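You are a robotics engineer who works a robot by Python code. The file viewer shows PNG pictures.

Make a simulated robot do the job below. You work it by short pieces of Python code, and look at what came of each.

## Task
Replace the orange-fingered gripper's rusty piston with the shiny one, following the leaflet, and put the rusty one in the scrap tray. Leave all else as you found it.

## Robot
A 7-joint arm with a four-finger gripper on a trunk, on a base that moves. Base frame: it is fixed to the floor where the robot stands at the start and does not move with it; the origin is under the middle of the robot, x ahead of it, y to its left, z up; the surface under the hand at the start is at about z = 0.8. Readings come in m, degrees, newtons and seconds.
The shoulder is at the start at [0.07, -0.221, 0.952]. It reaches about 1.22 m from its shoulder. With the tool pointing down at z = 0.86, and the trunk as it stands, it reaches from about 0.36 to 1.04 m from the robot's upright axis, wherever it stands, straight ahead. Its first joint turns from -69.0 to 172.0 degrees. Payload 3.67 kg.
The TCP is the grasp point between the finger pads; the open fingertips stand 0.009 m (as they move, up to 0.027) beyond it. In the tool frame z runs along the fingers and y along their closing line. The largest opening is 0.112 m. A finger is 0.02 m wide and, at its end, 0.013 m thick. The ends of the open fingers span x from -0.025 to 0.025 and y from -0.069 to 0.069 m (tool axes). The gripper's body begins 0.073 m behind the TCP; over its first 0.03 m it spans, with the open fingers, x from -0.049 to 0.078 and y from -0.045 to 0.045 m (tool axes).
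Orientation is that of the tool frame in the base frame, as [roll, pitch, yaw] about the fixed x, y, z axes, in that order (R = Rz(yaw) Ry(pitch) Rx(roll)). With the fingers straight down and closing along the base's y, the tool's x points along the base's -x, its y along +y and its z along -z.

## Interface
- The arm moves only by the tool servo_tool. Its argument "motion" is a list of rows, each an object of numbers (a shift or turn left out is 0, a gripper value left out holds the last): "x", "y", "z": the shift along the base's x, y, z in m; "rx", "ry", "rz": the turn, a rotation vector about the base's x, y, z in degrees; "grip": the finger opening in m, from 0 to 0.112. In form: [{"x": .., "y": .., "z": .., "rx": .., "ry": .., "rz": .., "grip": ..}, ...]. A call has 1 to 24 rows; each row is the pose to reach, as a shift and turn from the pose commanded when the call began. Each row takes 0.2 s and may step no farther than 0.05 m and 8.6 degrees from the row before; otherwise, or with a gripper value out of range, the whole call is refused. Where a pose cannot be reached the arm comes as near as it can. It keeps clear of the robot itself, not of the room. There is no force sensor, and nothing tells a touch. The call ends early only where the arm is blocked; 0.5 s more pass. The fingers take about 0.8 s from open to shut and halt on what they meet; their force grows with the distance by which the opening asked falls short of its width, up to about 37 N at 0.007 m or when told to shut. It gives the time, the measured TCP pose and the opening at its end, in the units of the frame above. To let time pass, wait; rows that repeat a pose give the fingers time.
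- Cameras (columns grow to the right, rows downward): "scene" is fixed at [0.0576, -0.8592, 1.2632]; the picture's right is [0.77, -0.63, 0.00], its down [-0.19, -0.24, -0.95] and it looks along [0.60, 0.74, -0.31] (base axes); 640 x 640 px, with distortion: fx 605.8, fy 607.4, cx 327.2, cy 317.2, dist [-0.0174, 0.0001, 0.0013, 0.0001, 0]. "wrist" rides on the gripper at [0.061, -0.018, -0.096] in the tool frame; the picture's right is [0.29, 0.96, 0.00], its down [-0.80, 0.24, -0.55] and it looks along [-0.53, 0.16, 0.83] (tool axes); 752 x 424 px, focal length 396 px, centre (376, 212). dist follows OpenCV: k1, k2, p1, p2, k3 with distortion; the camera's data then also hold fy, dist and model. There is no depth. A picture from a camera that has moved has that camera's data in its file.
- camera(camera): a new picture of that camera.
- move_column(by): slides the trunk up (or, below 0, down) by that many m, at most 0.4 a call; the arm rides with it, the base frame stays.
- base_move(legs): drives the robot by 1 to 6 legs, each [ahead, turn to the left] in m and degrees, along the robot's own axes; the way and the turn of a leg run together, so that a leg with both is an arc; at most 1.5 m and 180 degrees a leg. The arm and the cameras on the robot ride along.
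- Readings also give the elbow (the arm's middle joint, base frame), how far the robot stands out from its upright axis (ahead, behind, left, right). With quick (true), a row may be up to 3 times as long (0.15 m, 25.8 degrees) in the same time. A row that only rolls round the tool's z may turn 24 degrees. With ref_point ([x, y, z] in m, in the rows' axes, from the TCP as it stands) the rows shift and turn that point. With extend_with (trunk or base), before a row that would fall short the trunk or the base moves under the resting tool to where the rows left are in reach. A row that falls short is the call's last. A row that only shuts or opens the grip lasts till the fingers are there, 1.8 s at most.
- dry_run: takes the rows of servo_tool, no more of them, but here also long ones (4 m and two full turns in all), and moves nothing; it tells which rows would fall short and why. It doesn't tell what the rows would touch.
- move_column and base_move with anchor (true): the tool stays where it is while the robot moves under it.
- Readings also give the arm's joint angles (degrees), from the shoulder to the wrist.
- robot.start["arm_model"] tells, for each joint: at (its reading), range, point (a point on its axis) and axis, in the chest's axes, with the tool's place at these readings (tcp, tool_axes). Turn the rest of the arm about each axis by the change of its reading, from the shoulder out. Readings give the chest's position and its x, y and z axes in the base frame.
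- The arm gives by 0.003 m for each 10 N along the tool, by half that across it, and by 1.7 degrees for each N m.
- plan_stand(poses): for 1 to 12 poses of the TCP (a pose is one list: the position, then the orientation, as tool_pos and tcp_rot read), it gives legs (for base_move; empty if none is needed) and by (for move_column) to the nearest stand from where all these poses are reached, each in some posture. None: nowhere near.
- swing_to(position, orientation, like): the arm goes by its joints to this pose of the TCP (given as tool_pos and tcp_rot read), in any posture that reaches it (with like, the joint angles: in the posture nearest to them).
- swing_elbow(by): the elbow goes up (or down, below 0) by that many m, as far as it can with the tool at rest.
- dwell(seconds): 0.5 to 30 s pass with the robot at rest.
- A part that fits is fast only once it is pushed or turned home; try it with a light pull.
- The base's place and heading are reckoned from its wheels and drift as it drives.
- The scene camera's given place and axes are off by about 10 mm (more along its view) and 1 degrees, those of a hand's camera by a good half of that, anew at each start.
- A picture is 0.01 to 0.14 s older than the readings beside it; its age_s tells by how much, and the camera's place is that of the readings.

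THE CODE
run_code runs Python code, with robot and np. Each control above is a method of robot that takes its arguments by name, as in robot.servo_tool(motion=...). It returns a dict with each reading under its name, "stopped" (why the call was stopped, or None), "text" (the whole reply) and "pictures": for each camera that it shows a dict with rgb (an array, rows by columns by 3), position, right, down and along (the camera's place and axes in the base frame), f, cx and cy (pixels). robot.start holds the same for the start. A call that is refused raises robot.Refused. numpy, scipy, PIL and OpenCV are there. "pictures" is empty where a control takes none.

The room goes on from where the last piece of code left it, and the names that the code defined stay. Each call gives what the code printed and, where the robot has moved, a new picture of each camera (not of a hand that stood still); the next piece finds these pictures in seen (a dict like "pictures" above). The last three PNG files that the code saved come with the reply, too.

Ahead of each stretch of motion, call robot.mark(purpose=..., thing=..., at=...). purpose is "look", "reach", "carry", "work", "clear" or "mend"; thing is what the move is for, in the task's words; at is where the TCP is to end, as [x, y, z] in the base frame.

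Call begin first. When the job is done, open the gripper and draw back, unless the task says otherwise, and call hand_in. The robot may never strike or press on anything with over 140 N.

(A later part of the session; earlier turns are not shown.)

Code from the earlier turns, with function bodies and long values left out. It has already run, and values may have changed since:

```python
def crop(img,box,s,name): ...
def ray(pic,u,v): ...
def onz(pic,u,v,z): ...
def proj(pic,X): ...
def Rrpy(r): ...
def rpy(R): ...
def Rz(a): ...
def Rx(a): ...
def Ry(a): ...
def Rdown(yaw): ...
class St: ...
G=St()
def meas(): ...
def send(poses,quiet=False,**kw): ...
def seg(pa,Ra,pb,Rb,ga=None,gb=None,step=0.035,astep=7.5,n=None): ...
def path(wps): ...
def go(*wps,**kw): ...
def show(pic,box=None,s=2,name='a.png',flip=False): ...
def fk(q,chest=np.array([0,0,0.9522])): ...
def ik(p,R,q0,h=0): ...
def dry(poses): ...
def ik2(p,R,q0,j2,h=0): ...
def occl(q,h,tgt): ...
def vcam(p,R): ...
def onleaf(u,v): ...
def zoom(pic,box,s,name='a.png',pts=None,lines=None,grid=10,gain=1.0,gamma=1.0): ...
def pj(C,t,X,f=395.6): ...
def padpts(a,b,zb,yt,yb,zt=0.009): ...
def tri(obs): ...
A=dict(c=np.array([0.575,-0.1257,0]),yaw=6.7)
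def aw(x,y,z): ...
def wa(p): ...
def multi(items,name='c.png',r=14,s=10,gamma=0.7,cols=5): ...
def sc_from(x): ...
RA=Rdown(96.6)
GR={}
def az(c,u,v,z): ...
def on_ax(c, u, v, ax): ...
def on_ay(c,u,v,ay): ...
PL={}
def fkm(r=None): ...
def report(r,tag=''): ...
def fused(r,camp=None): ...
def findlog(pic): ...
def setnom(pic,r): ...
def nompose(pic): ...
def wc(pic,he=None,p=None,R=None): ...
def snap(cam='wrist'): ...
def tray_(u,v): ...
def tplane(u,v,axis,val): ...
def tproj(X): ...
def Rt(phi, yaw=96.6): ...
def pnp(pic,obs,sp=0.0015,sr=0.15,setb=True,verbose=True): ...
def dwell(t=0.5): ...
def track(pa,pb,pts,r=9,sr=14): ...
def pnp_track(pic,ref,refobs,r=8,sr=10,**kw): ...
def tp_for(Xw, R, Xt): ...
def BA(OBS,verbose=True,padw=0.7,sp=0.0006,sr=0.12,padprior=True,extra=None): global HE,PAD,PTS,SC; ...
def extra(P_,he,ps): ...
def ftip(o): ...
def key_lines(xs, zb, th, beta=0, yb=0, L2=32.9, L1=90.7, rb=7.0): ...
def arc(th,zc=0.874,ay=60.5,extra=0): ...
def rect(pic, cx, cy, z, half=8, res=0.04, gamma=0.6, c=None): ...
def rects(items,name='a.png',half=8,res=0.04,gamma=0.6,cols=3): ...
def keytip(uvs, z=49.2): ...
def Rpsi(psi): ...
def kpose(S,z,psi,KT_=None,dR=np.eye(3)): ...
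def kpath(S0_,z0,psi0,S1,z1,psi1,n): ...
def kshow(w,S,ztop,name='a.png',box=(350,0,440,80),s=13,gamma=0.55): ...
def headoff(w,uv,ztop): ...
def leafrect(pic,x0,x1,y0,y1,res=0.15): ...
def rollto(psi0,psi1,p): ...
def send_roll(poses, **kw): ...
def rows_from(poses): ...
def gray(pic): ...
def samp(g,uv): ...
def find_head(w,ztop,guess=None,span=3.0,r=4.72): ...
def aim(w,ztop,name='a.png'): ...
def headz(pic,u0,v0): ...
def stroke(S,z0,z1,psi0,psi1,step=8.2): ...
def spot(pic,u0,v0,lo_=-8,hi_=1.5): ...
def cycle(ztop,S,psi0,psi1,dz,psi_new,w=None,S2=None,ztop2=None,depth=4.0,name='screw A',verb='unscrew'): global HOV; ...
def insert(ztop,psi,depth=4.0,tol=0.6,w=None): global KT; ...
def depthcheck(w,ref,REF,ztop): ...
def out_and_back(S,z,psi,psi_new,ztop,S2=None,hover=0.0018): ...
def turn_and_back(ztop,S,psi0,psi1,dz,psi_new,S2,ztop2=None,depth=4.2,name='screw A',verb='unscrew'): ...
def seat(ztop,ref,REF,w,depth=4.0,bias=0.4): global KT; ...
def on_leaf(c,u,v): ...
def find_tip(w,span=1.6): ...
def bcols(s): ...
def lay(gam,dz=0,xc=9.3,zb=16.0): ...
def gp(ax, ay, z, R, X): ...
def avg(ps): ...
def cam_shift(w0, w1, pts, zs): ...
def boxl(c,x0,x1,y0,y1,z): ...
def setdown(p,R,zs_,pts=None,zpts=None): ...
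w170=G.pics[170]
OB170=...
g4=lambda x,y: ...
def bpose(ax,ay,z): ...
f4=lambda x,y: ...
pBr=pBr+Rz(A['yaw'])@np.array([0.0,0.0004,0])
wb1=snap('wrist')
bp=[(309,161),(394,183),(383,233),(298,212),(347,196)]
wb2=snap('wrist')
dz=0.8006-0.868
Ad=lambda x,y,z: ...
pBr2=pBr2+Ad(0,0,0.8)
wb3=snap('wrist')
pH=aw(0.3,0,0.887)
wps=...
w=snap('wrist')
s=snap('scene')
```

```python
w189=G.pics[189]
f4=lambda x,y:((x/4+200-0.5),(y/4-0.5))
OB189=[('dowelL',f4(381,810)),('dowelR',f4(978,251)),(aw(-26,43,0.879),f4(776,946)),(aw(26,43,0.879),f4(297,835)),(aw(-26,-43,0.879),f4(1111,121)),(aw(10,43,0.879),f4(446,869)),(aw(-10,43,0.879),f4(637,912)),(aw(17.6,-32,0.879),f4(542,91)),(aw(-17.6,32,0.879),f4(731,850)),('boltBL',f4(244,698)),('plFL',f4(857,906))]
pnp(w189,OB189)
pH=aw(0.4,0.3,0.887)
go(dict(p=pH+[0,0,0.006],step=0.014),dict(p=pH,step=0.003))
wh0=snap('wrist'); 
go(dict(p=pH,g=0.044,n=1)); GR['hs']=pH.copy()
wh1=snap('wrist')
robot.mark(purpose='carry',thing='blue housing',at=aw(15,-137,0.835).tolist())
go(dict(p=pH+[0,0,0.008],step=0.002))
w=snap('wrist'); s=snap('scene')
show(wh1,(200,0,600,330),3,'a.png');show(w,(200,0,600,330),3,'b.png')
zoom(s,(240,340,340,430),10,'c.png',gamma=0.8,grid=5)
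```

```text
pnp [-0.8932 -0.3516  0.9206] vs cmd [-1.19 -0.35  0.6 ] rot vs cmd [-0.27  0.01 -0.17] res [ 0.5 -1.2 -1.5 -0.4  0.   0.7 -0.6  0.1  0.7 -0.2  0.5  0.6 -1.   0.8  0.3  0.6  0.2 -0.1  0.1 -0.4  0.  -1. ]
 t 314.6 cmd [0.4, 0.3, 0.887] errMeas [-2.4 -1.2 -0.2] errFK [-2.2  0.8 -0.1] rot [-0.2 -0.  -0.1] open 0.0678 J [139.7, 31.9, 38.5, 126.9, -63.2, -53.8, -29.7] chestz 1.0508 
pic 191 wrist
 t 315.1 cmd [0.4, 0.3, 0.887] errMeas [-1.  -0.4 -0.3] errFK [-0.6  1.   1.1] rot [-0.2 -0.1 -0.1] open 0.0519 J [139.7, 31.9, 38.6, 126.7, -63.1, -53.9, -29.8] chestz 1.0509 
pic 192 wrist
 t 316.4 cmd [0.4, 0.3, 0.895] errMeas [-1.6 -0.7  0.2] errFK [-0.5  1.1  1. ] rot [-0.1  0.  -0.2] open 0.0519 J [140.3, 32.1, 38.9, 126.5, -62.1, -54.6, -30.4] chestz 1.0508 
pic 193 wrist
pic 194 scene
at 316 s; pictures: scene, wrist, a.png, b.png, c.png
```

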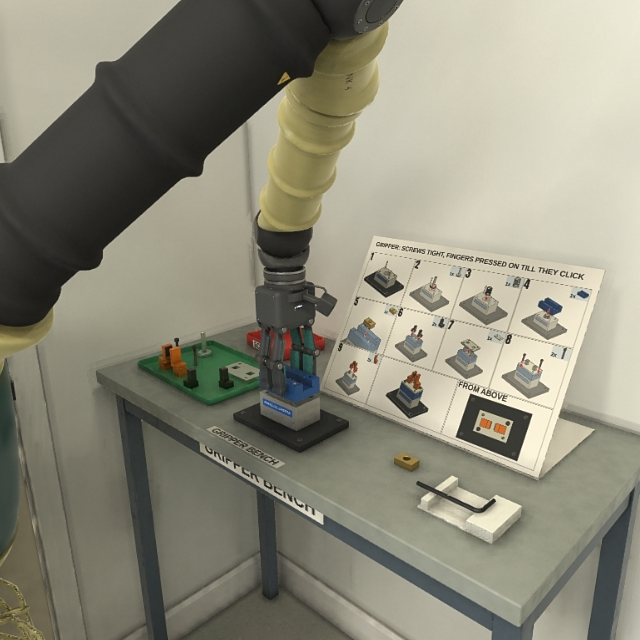

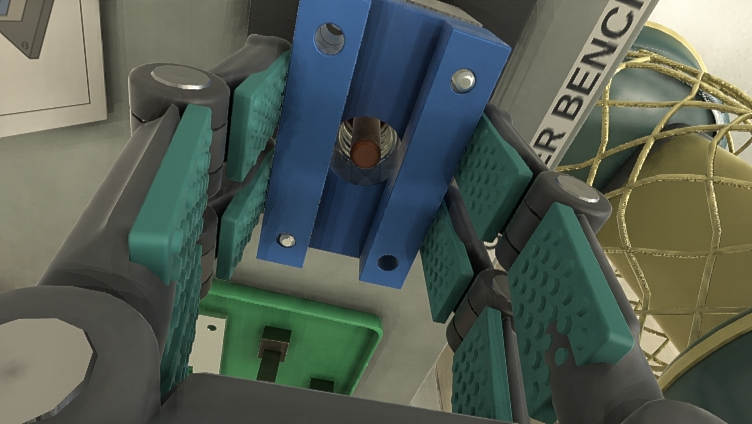

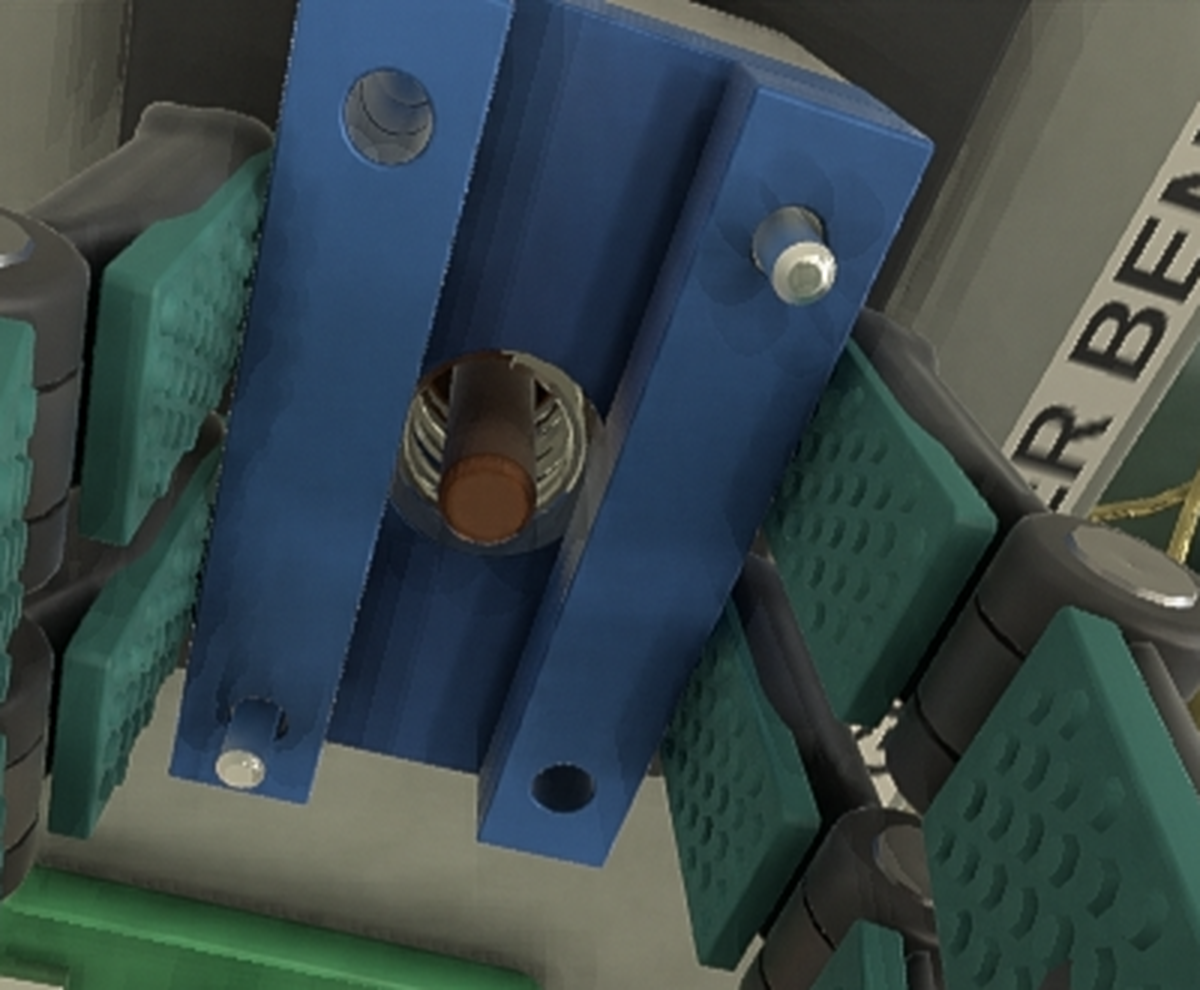

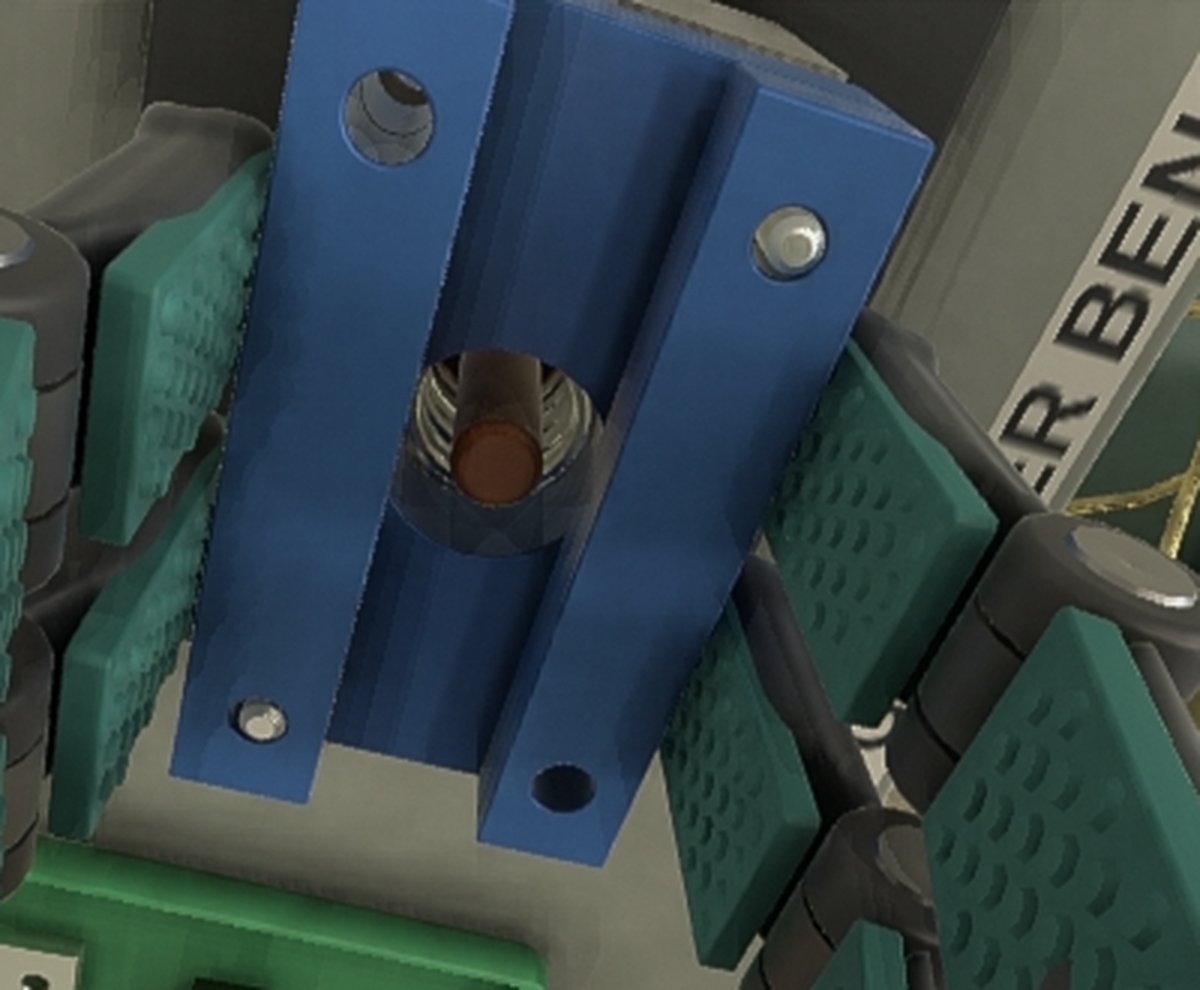

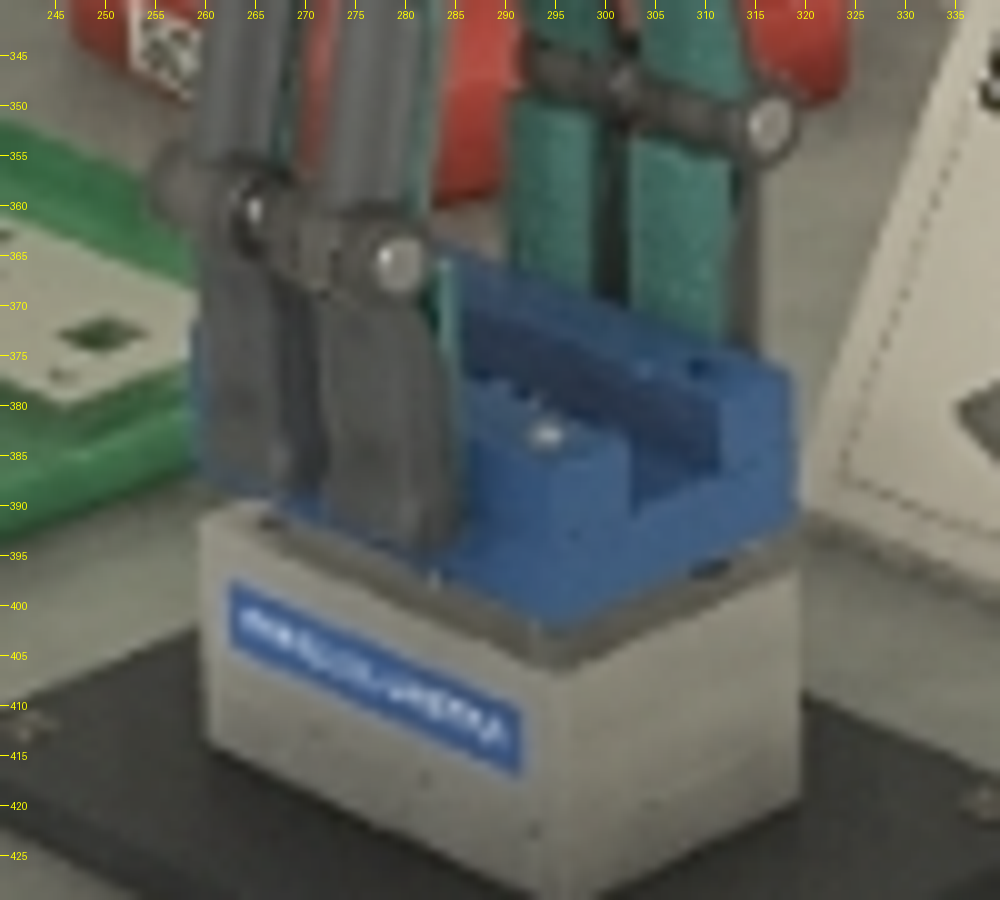

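```python
go(dict(p=pH+[0,0,0.030],step=0.0045))
wh2=snap('wrist'); sh2=snap('scene')
go(dict(p=pH+[0,0,0.042],step=0.006))
wh3=snap('wrist'); s=snap('scene')
show(wh2,None,2,'a.png');show(wh3,(200,0,600,330),3,'b.png')
zoom(s,(240,340,340,430),10,'c.png',gamma=0.8,grid=5)
```

```text
t 317.9 cmd [0.4, 0.3, 0.917] errMeas [-0.3 -0.7  0.5] errFK [-0.3  0.2  1.7] rot [-0.1 -0.1 -0.2] open 0.0519 J [142.1, 32.8, 39.7, 126.1, -60.0, -56.5, -31.8] chestz 1.0508 
pic 195 wrist
pic 196 scene
 t 318.5 cmd [0.4, 0.3, 0.929] errMeas [0.2 1.1 1.3] errFK [0.  1.9 1.1] rot [-0.3 -0.2 -0.1] open 0.0519 J [142.5, 33.2, 40.8, 125.8, -59.4, -58.0, -31.9] chestz 1.052 
pic 197 wrist
pic 198 scene
at 319 s; pictures: scene, wrist, a.png, b.png, c.png
```

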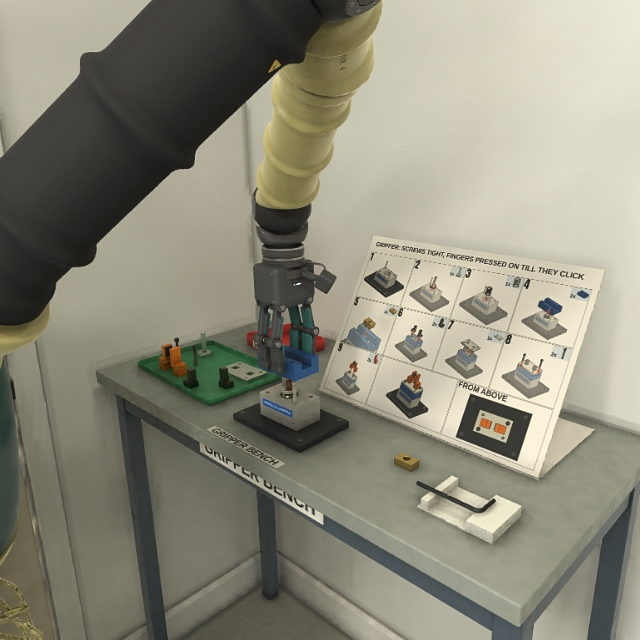

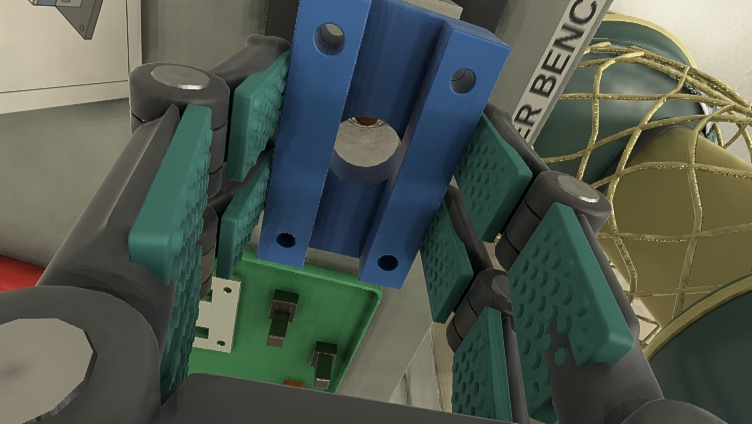

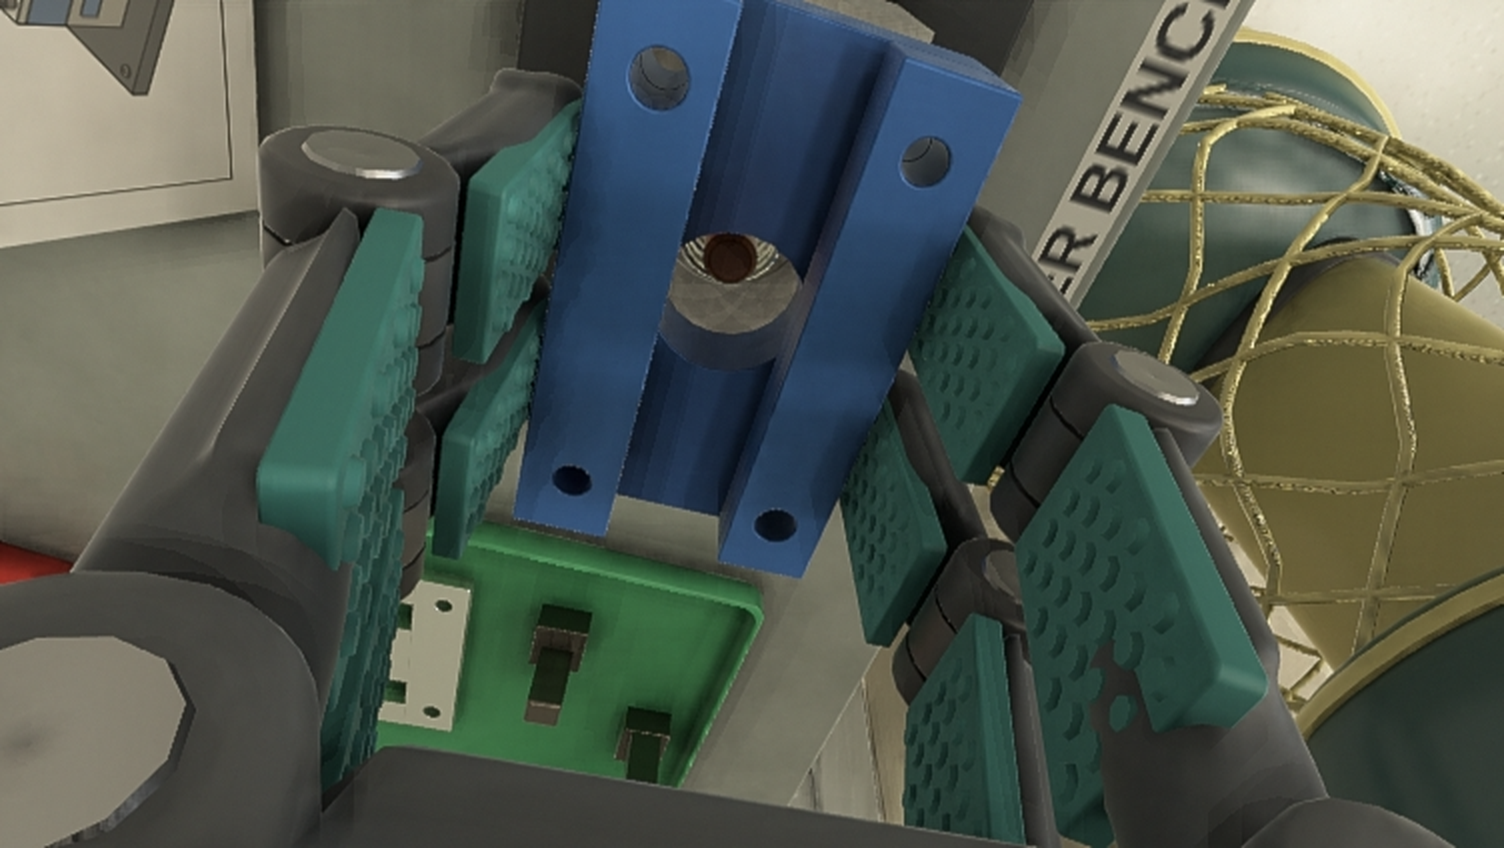

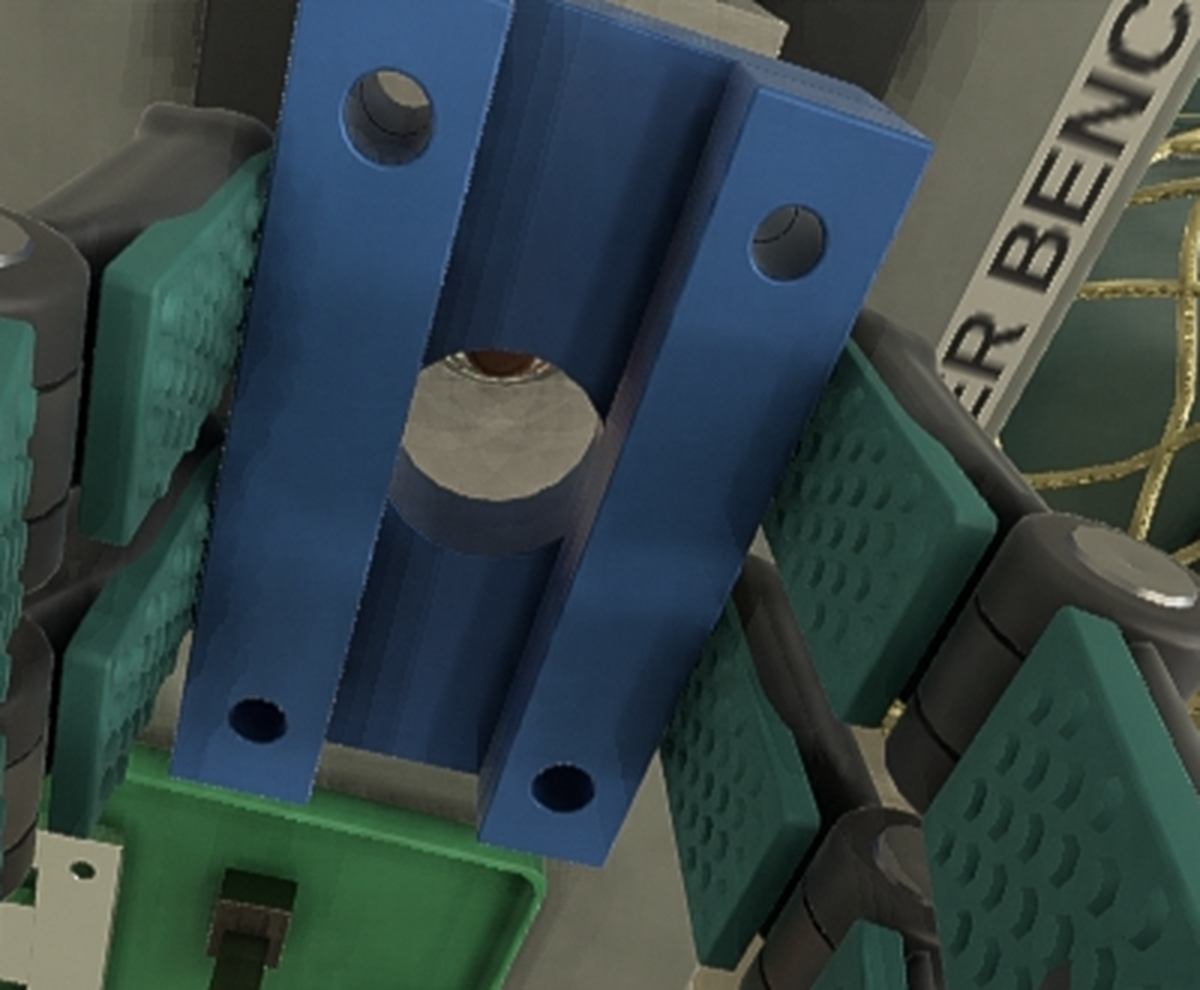

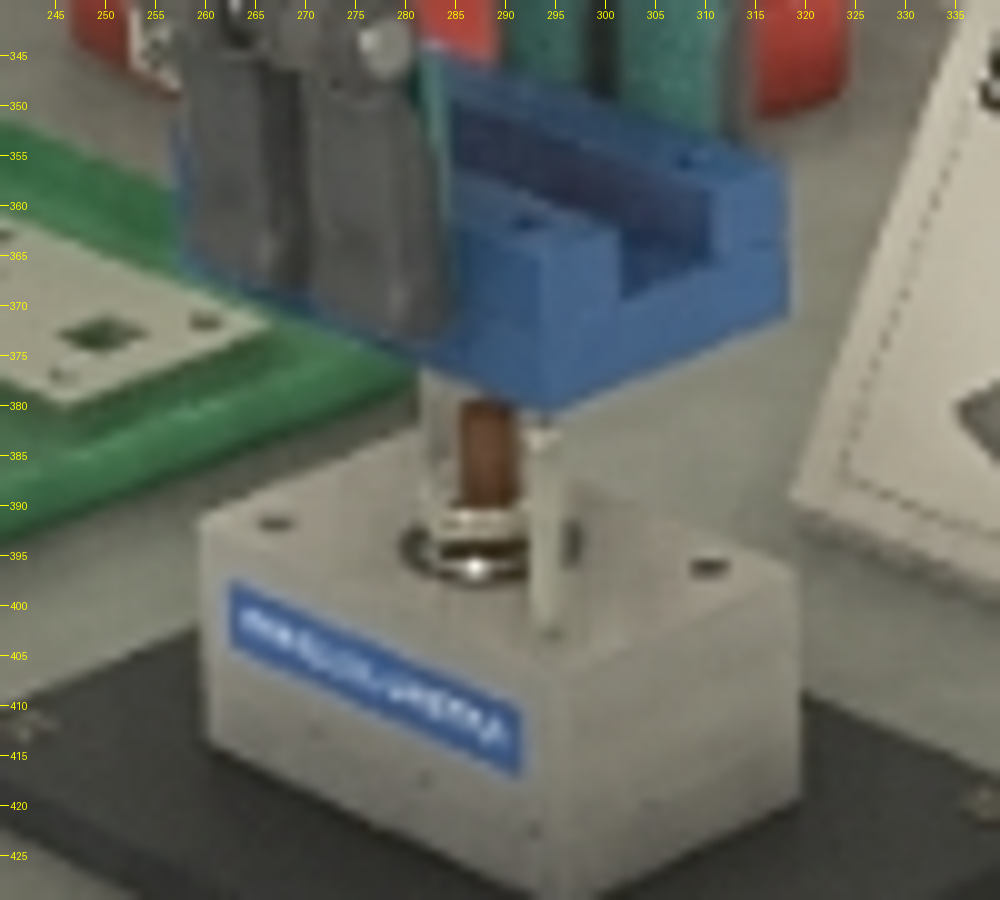

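```python
pH2=aw(15,-138,0.8355)
wps=[dict(p=aw(2,-15,0.935),n=1),dict(p=aw(9,-85,0.932),step=0.036),dict(p=aw(14,-130,0.895),step=0.032),dict(p=aw(15,-138,0.858),step=0.02),dict(p=pH2+[0,0,0.009],n=1),dict(p=pH2+[0,0,0.004],n=1),dict(p=pH2+[0,0,0.001],n=1),dict(p=pH2-[0,0,0.001],n=1)]
print(dry(path(wps))['text'][:0])
go(*wps)
w=snap('wrist')
```

```text
every row is in reach

 t 320.9 cmd [15.0, -138.0, 0.8345] errMeas [0.4 1.2 0.1] errFK [-0.6  2.6  0.3] rot [-0.2 -0.1 -0. ] open 0.0519 J [138.4, 44.5, 29.4, 124.1, -71.7, -55.7, -40.6] chestz 1.0525 
pic 199 wrist
at 321 s; pictures: scene, wrist
```

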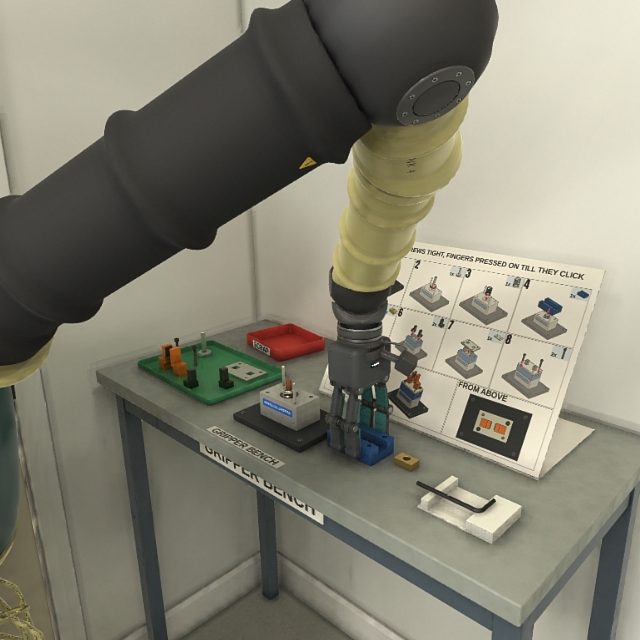

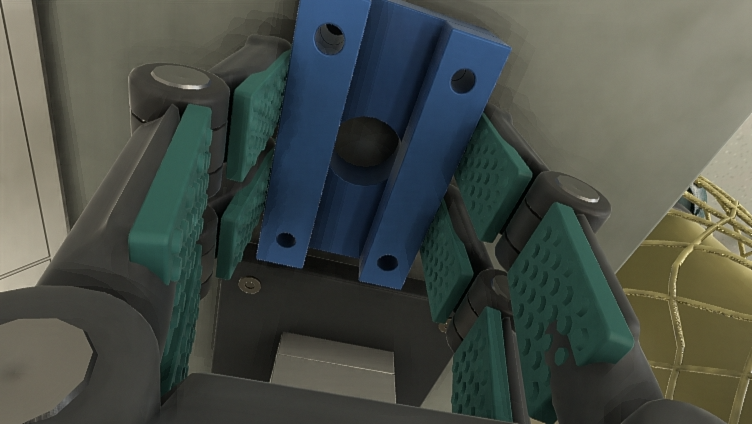

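```python
w0=w
pts=[(249,285),(283,335),(394,352),(52,260),(441,328)]; zs=[0.812,0.812,0.812,0.805,0.812]
go(dict(p=aw(15,-138,0.833),n=1))
w=snap('wrist'); print(track(w0,w,pts,8,6)-np.c_[pts,np.zeros(5)])
```

```text
t 321.4 cmd [15.0, -138.0, 0.833] errMeas [-0.8  1.1  1.9] errFK [-1.   2.   1.2] rot [-0.2  0.  -0.1] open 0.0519 J [138.4, 44.5, 29.3, 124.1, -71.7, -55.7, -40.6] chestz 1.0527 
pic 200 wrist
[[-1.1214 -1.0669  0.8668]
 [-0.7963 -0.7489  0.9672]
 [-0.982  -0.9013  0.9899]
 [-1.2194  1.6537  0.8922]
 [-0.0874 -0.8126  0.7393]]
at 321 s; pictures: scene, wrist
```

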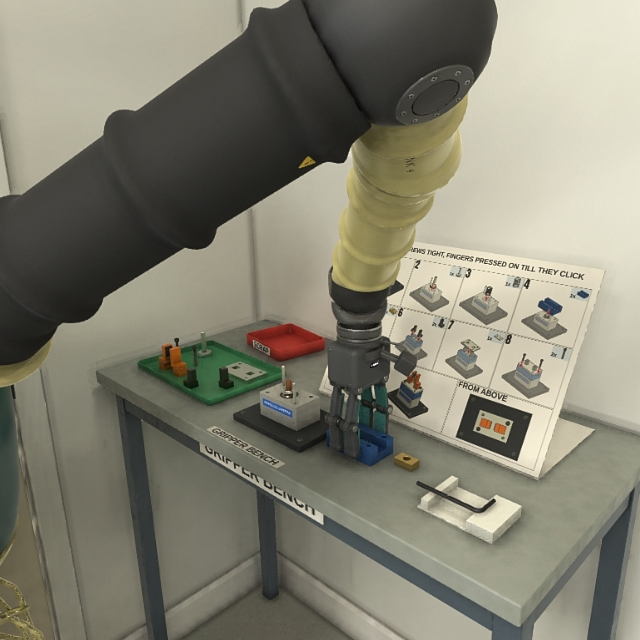

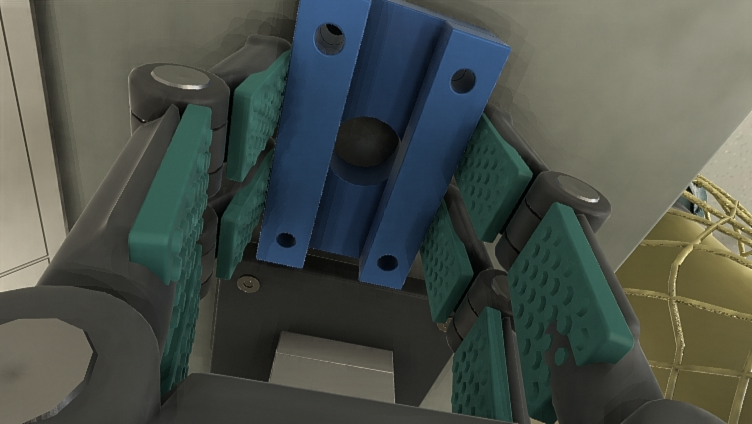

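```python
pH2=aw(15,-138,0.8343); PL['hs']=pH2.copy()
robot.mark(purpose='clear',thing='blue housing',at=(pH2+[0,0,0.04]).tolist())
go(dict(p=pH2,n=1),dict(p=pH2,g=0.066,n=1))
wh4=snap('wrist')
go(dict(p=pH2+[0,0,0.028],step=0.014),quiet=True)
robot.mark(purpose='reach',thing='spring',at=aw(0,0,0.882).tolist())
wps=[dict(p=aw(13,-125,0.905),n=1),dict(p=aw(8,-85,0.93),n=1,g=0.036),dict(p=aw(1,-10,0.932),step=0.038),dict(p=aw(0.5,0,0.922),n=1),dict(p=aw(0.5,0,0.912),step=0.005)]
print(dry(path(wps))['text'][:0])
go(*wps)
w=snap('wrist'); s=snap('scene')
show(w,(250,0,520,260),5,'a.png')
zoom(s,(250,350,330,420),12,'c.png',gamma=0.8,grid=5)
```

```text
t 322.3 cmd [15.0, -138.0, 0.8343] errMeas [ 0.1 -0.1  0.2] errFK [-0.9  1.1 -0.7] rot [-0.2 -0.  -0.2] open 0.0659 J [138.4, 44.6, 29.2, 124.1, -71.8, -55.6, -40.6] chestz 1.0525 
pic 201 wrist
every row is in reach

 t 325.0 cmd [0.5, 0.0, 0.912] errMeas [ 0.9  0.6 -0.7] errFK [-0.4  1.6 -0.3] rot [-0.1  0.  -0.1] open 0.0353 J [141.3, 32.7, 39.8, 126.2, -60.8, -56.2, -31.2] chestz 1.0505 
pic 202 wrist
pic 203 scene
at 325 s; pictures: scene, wrist, a.png, c.png
```

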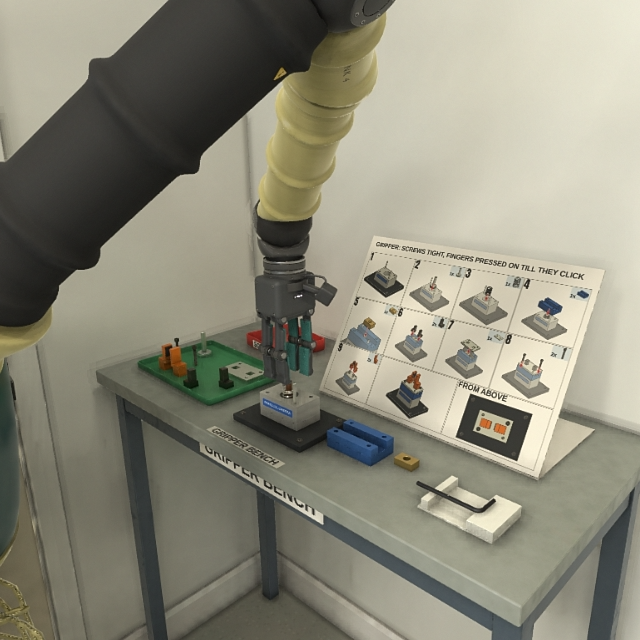

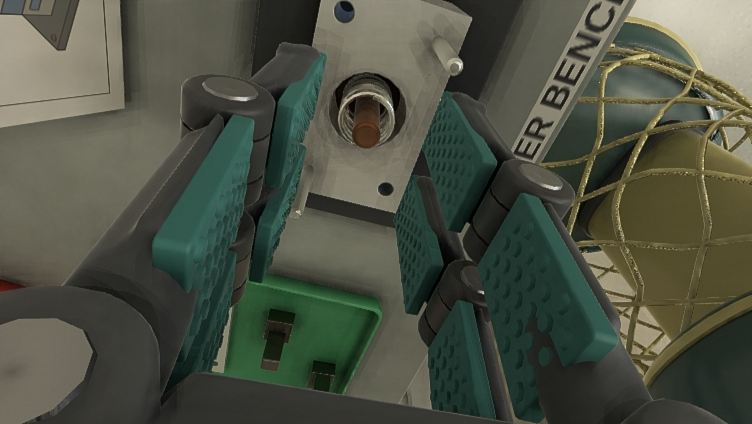

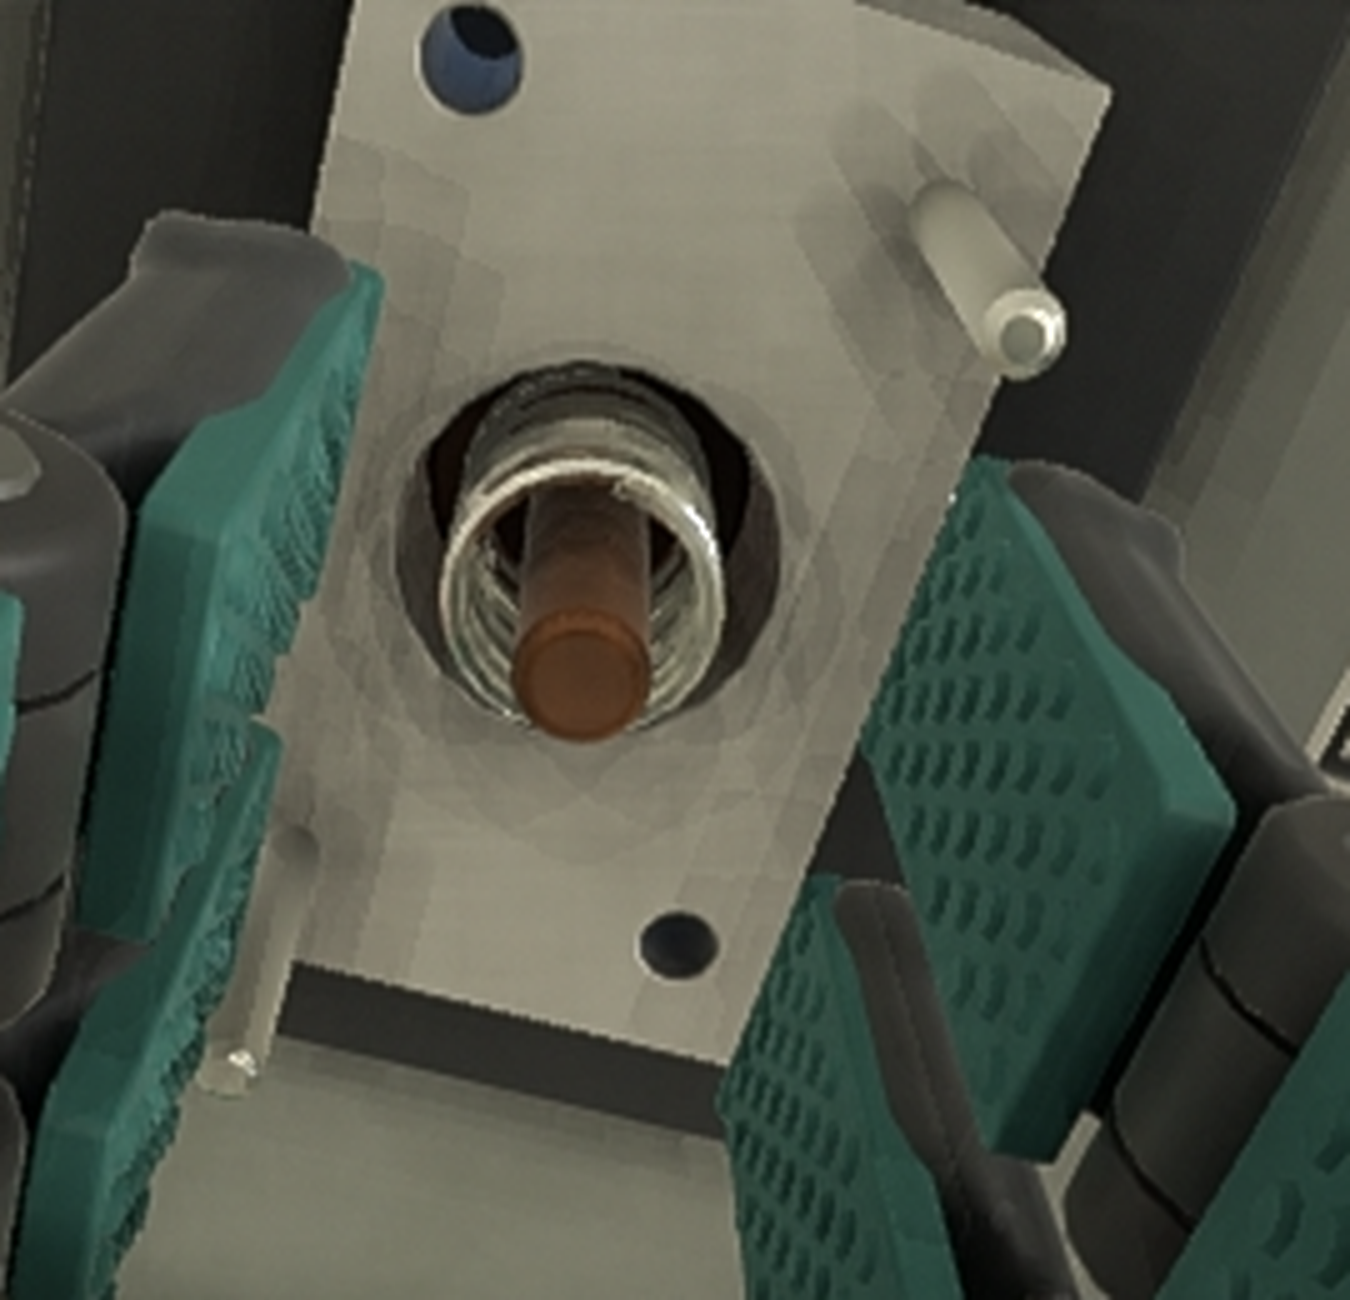

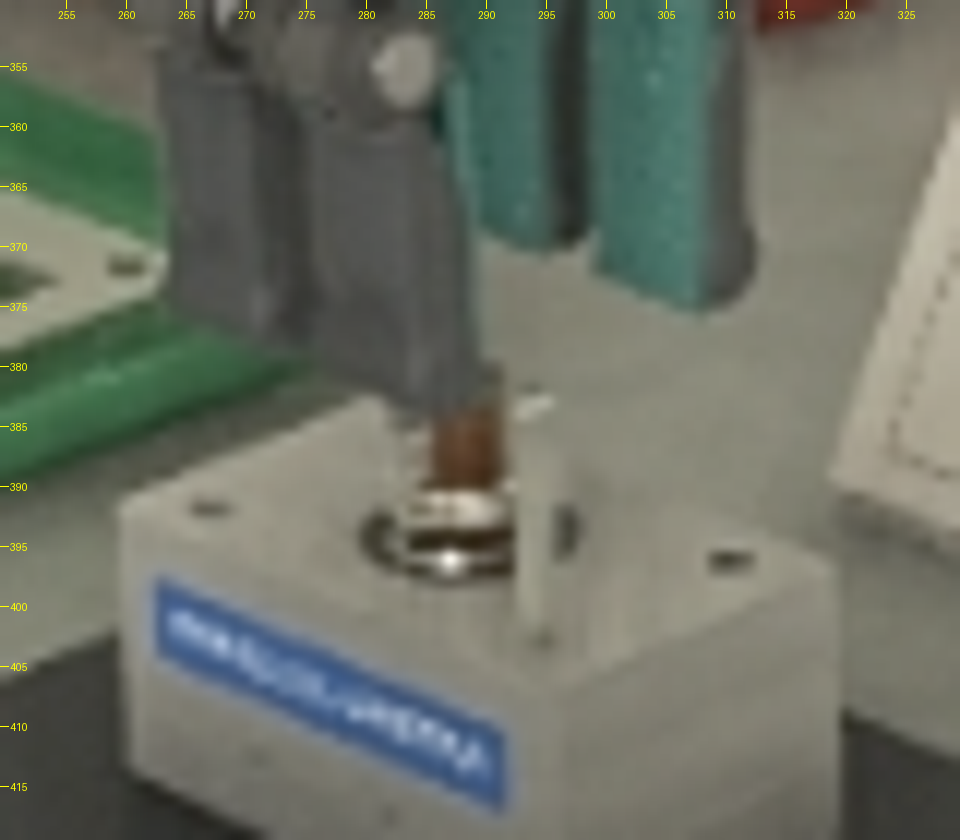

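```python
w202=G.pics[202]
f5=lambda x,y:((x/5+250-0.5),(y/5-0.5))
OB202=[('dowelR',f5(1022,336)),(aw(-26,-43,0.853),f5(1111,93)),(aw(17.6,-32,0.853),f5(470,58)),(aw(-17.6,32,0.853),f5(678,945)),(aw(0,0,0.8765),f5(580,682)),(aw(17.6,32,0.886),f5(227,1075))]
pnp(w202,OB202); c=wc(w202)
def circ(P):
    P=np.array(P)[:,:2]; Aq=np.c_[2*P,np.ones(len(P))]; s_=np.linalg.lstsq(Aq,(P**2).sum(1),rcond=None)[0]; return s_[:2].round(2),round(float(np.sqrt(s_[2]+s_[:2]@s_[:2])),2)
print('bore',circ([az(c,*f5(*q),0.853) for q in [(394,550),(781,550),(585,362),(440,425),(730,420),(440,672),(735,675)]]))
for z in (0.860,0.862,0.864): print('spring',z,circ([az(c,*f5(*q),z) for q in [(440,600),(726,600),(585,458),(480,495),(688,500),(475,695),(690,695)]]),circ([az(c,*f5(*q),z) for q in [(460,600),(706,600),(585,478)]]))
print('rod',circ([az(c,*f5(*q),0.8755) for q in [(512,678),(651,678),(582,610),(582,745)]]))
rects([(w202,0,0,0.853),(w202,0,0,0.862)],half=20,res=0.05,cols=2,gamma=0.7)
```

```text
pnp [0.3358 0.9829 0.9106] vs cmd [-0.16  0.98 -1.36] rot vs cmd [-0.06  0.15 -0.13] res [-0.6  0.   1.  -0.3 -0.4  0.4 -0.1  0.9  0.5  0.2 -0.1 -1.6]
bore (array([-0.08, -0.19]), 15.34)
spring 0.86 (array([0.01, 0.74]), 11.15) (array([0.06, 0.44]), 9.38)
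spring 0.862 (array([ 0.2 , -0.01]), 10.99) (array([ 0.25, -0.31]), 9.25)
spring 0.864 (array([ 0.39, -0.77]), 10.84) (array([ 0.43, -1.07]), 9.12)
rod (array([0.04, 0.16]), 4.94)
at 325 s; pictures: a.png
```

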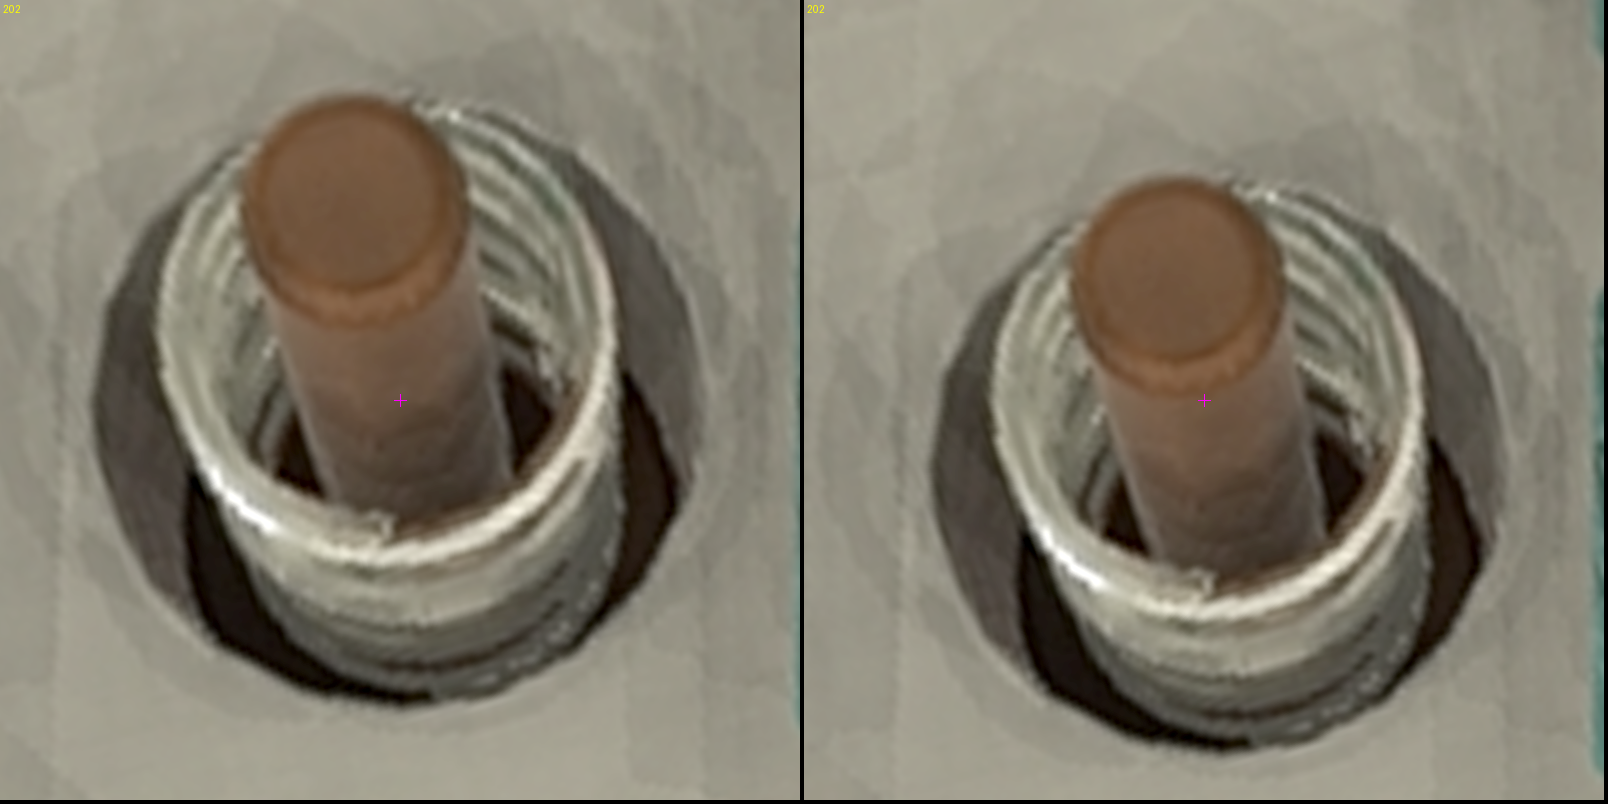

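```python
pS=aw(0.4,-0.6,0.8825)
go(dict(p=pS+[0,0,0.006],step=0.012),dict(p=pS,step=0.003))
ws0=snap('wrist'); 
try: pnp_track(ws0,w202,OB202)
except Exception as e: print(e)
go(dict(p=pS,g=0.0145,n=1)); GR['sp']=pS.copy()
ws1=snap('wrist')
show(ws0,(270,20,490,240),5,'a.png');show(ws1,(270,20,490,240),5,'b.png')
```

```text
t 326.0 cmd [0.4, -0.6, 0.8825] errMeas [0.2 1.2 0.3] errFK [0.  1.1 1.6] rot [-0.2 -0.1 -0.1] open 0.0353 J [139.6, 31.6, 38.1, 126.7, -63.3, -53.3, -29.8] chestz 1.0505 
pic 204 wrist
match [0.89 0.99 0.85 0.89 0.76 0.7 ]
pnp [-0.3807  0.8339  0.8822] vs cmd [-0.78  1.43 -0.31] rot vs cmd [-0.02  0.05  0.21] res [-2.2 -0.3  2.  -0.7 -0.4  1.9 -0.4  0.5  2.7 -0.4]
 t 326.9 cmd [0.4, -0.6, 0.8825] errMeas [0.2 0.7 0. ] errFK [-0.2  0.4  0.3] rot [-0.1 -0.  -0.2] open 0.0178 J [139.5, 31.7, 38.0, 126.7, -63.3, -53.2, -29.9] chestz 1.0505 
pic 205 wrist
at 327 s; pictures: scene, wrist, a.png, b.png
```

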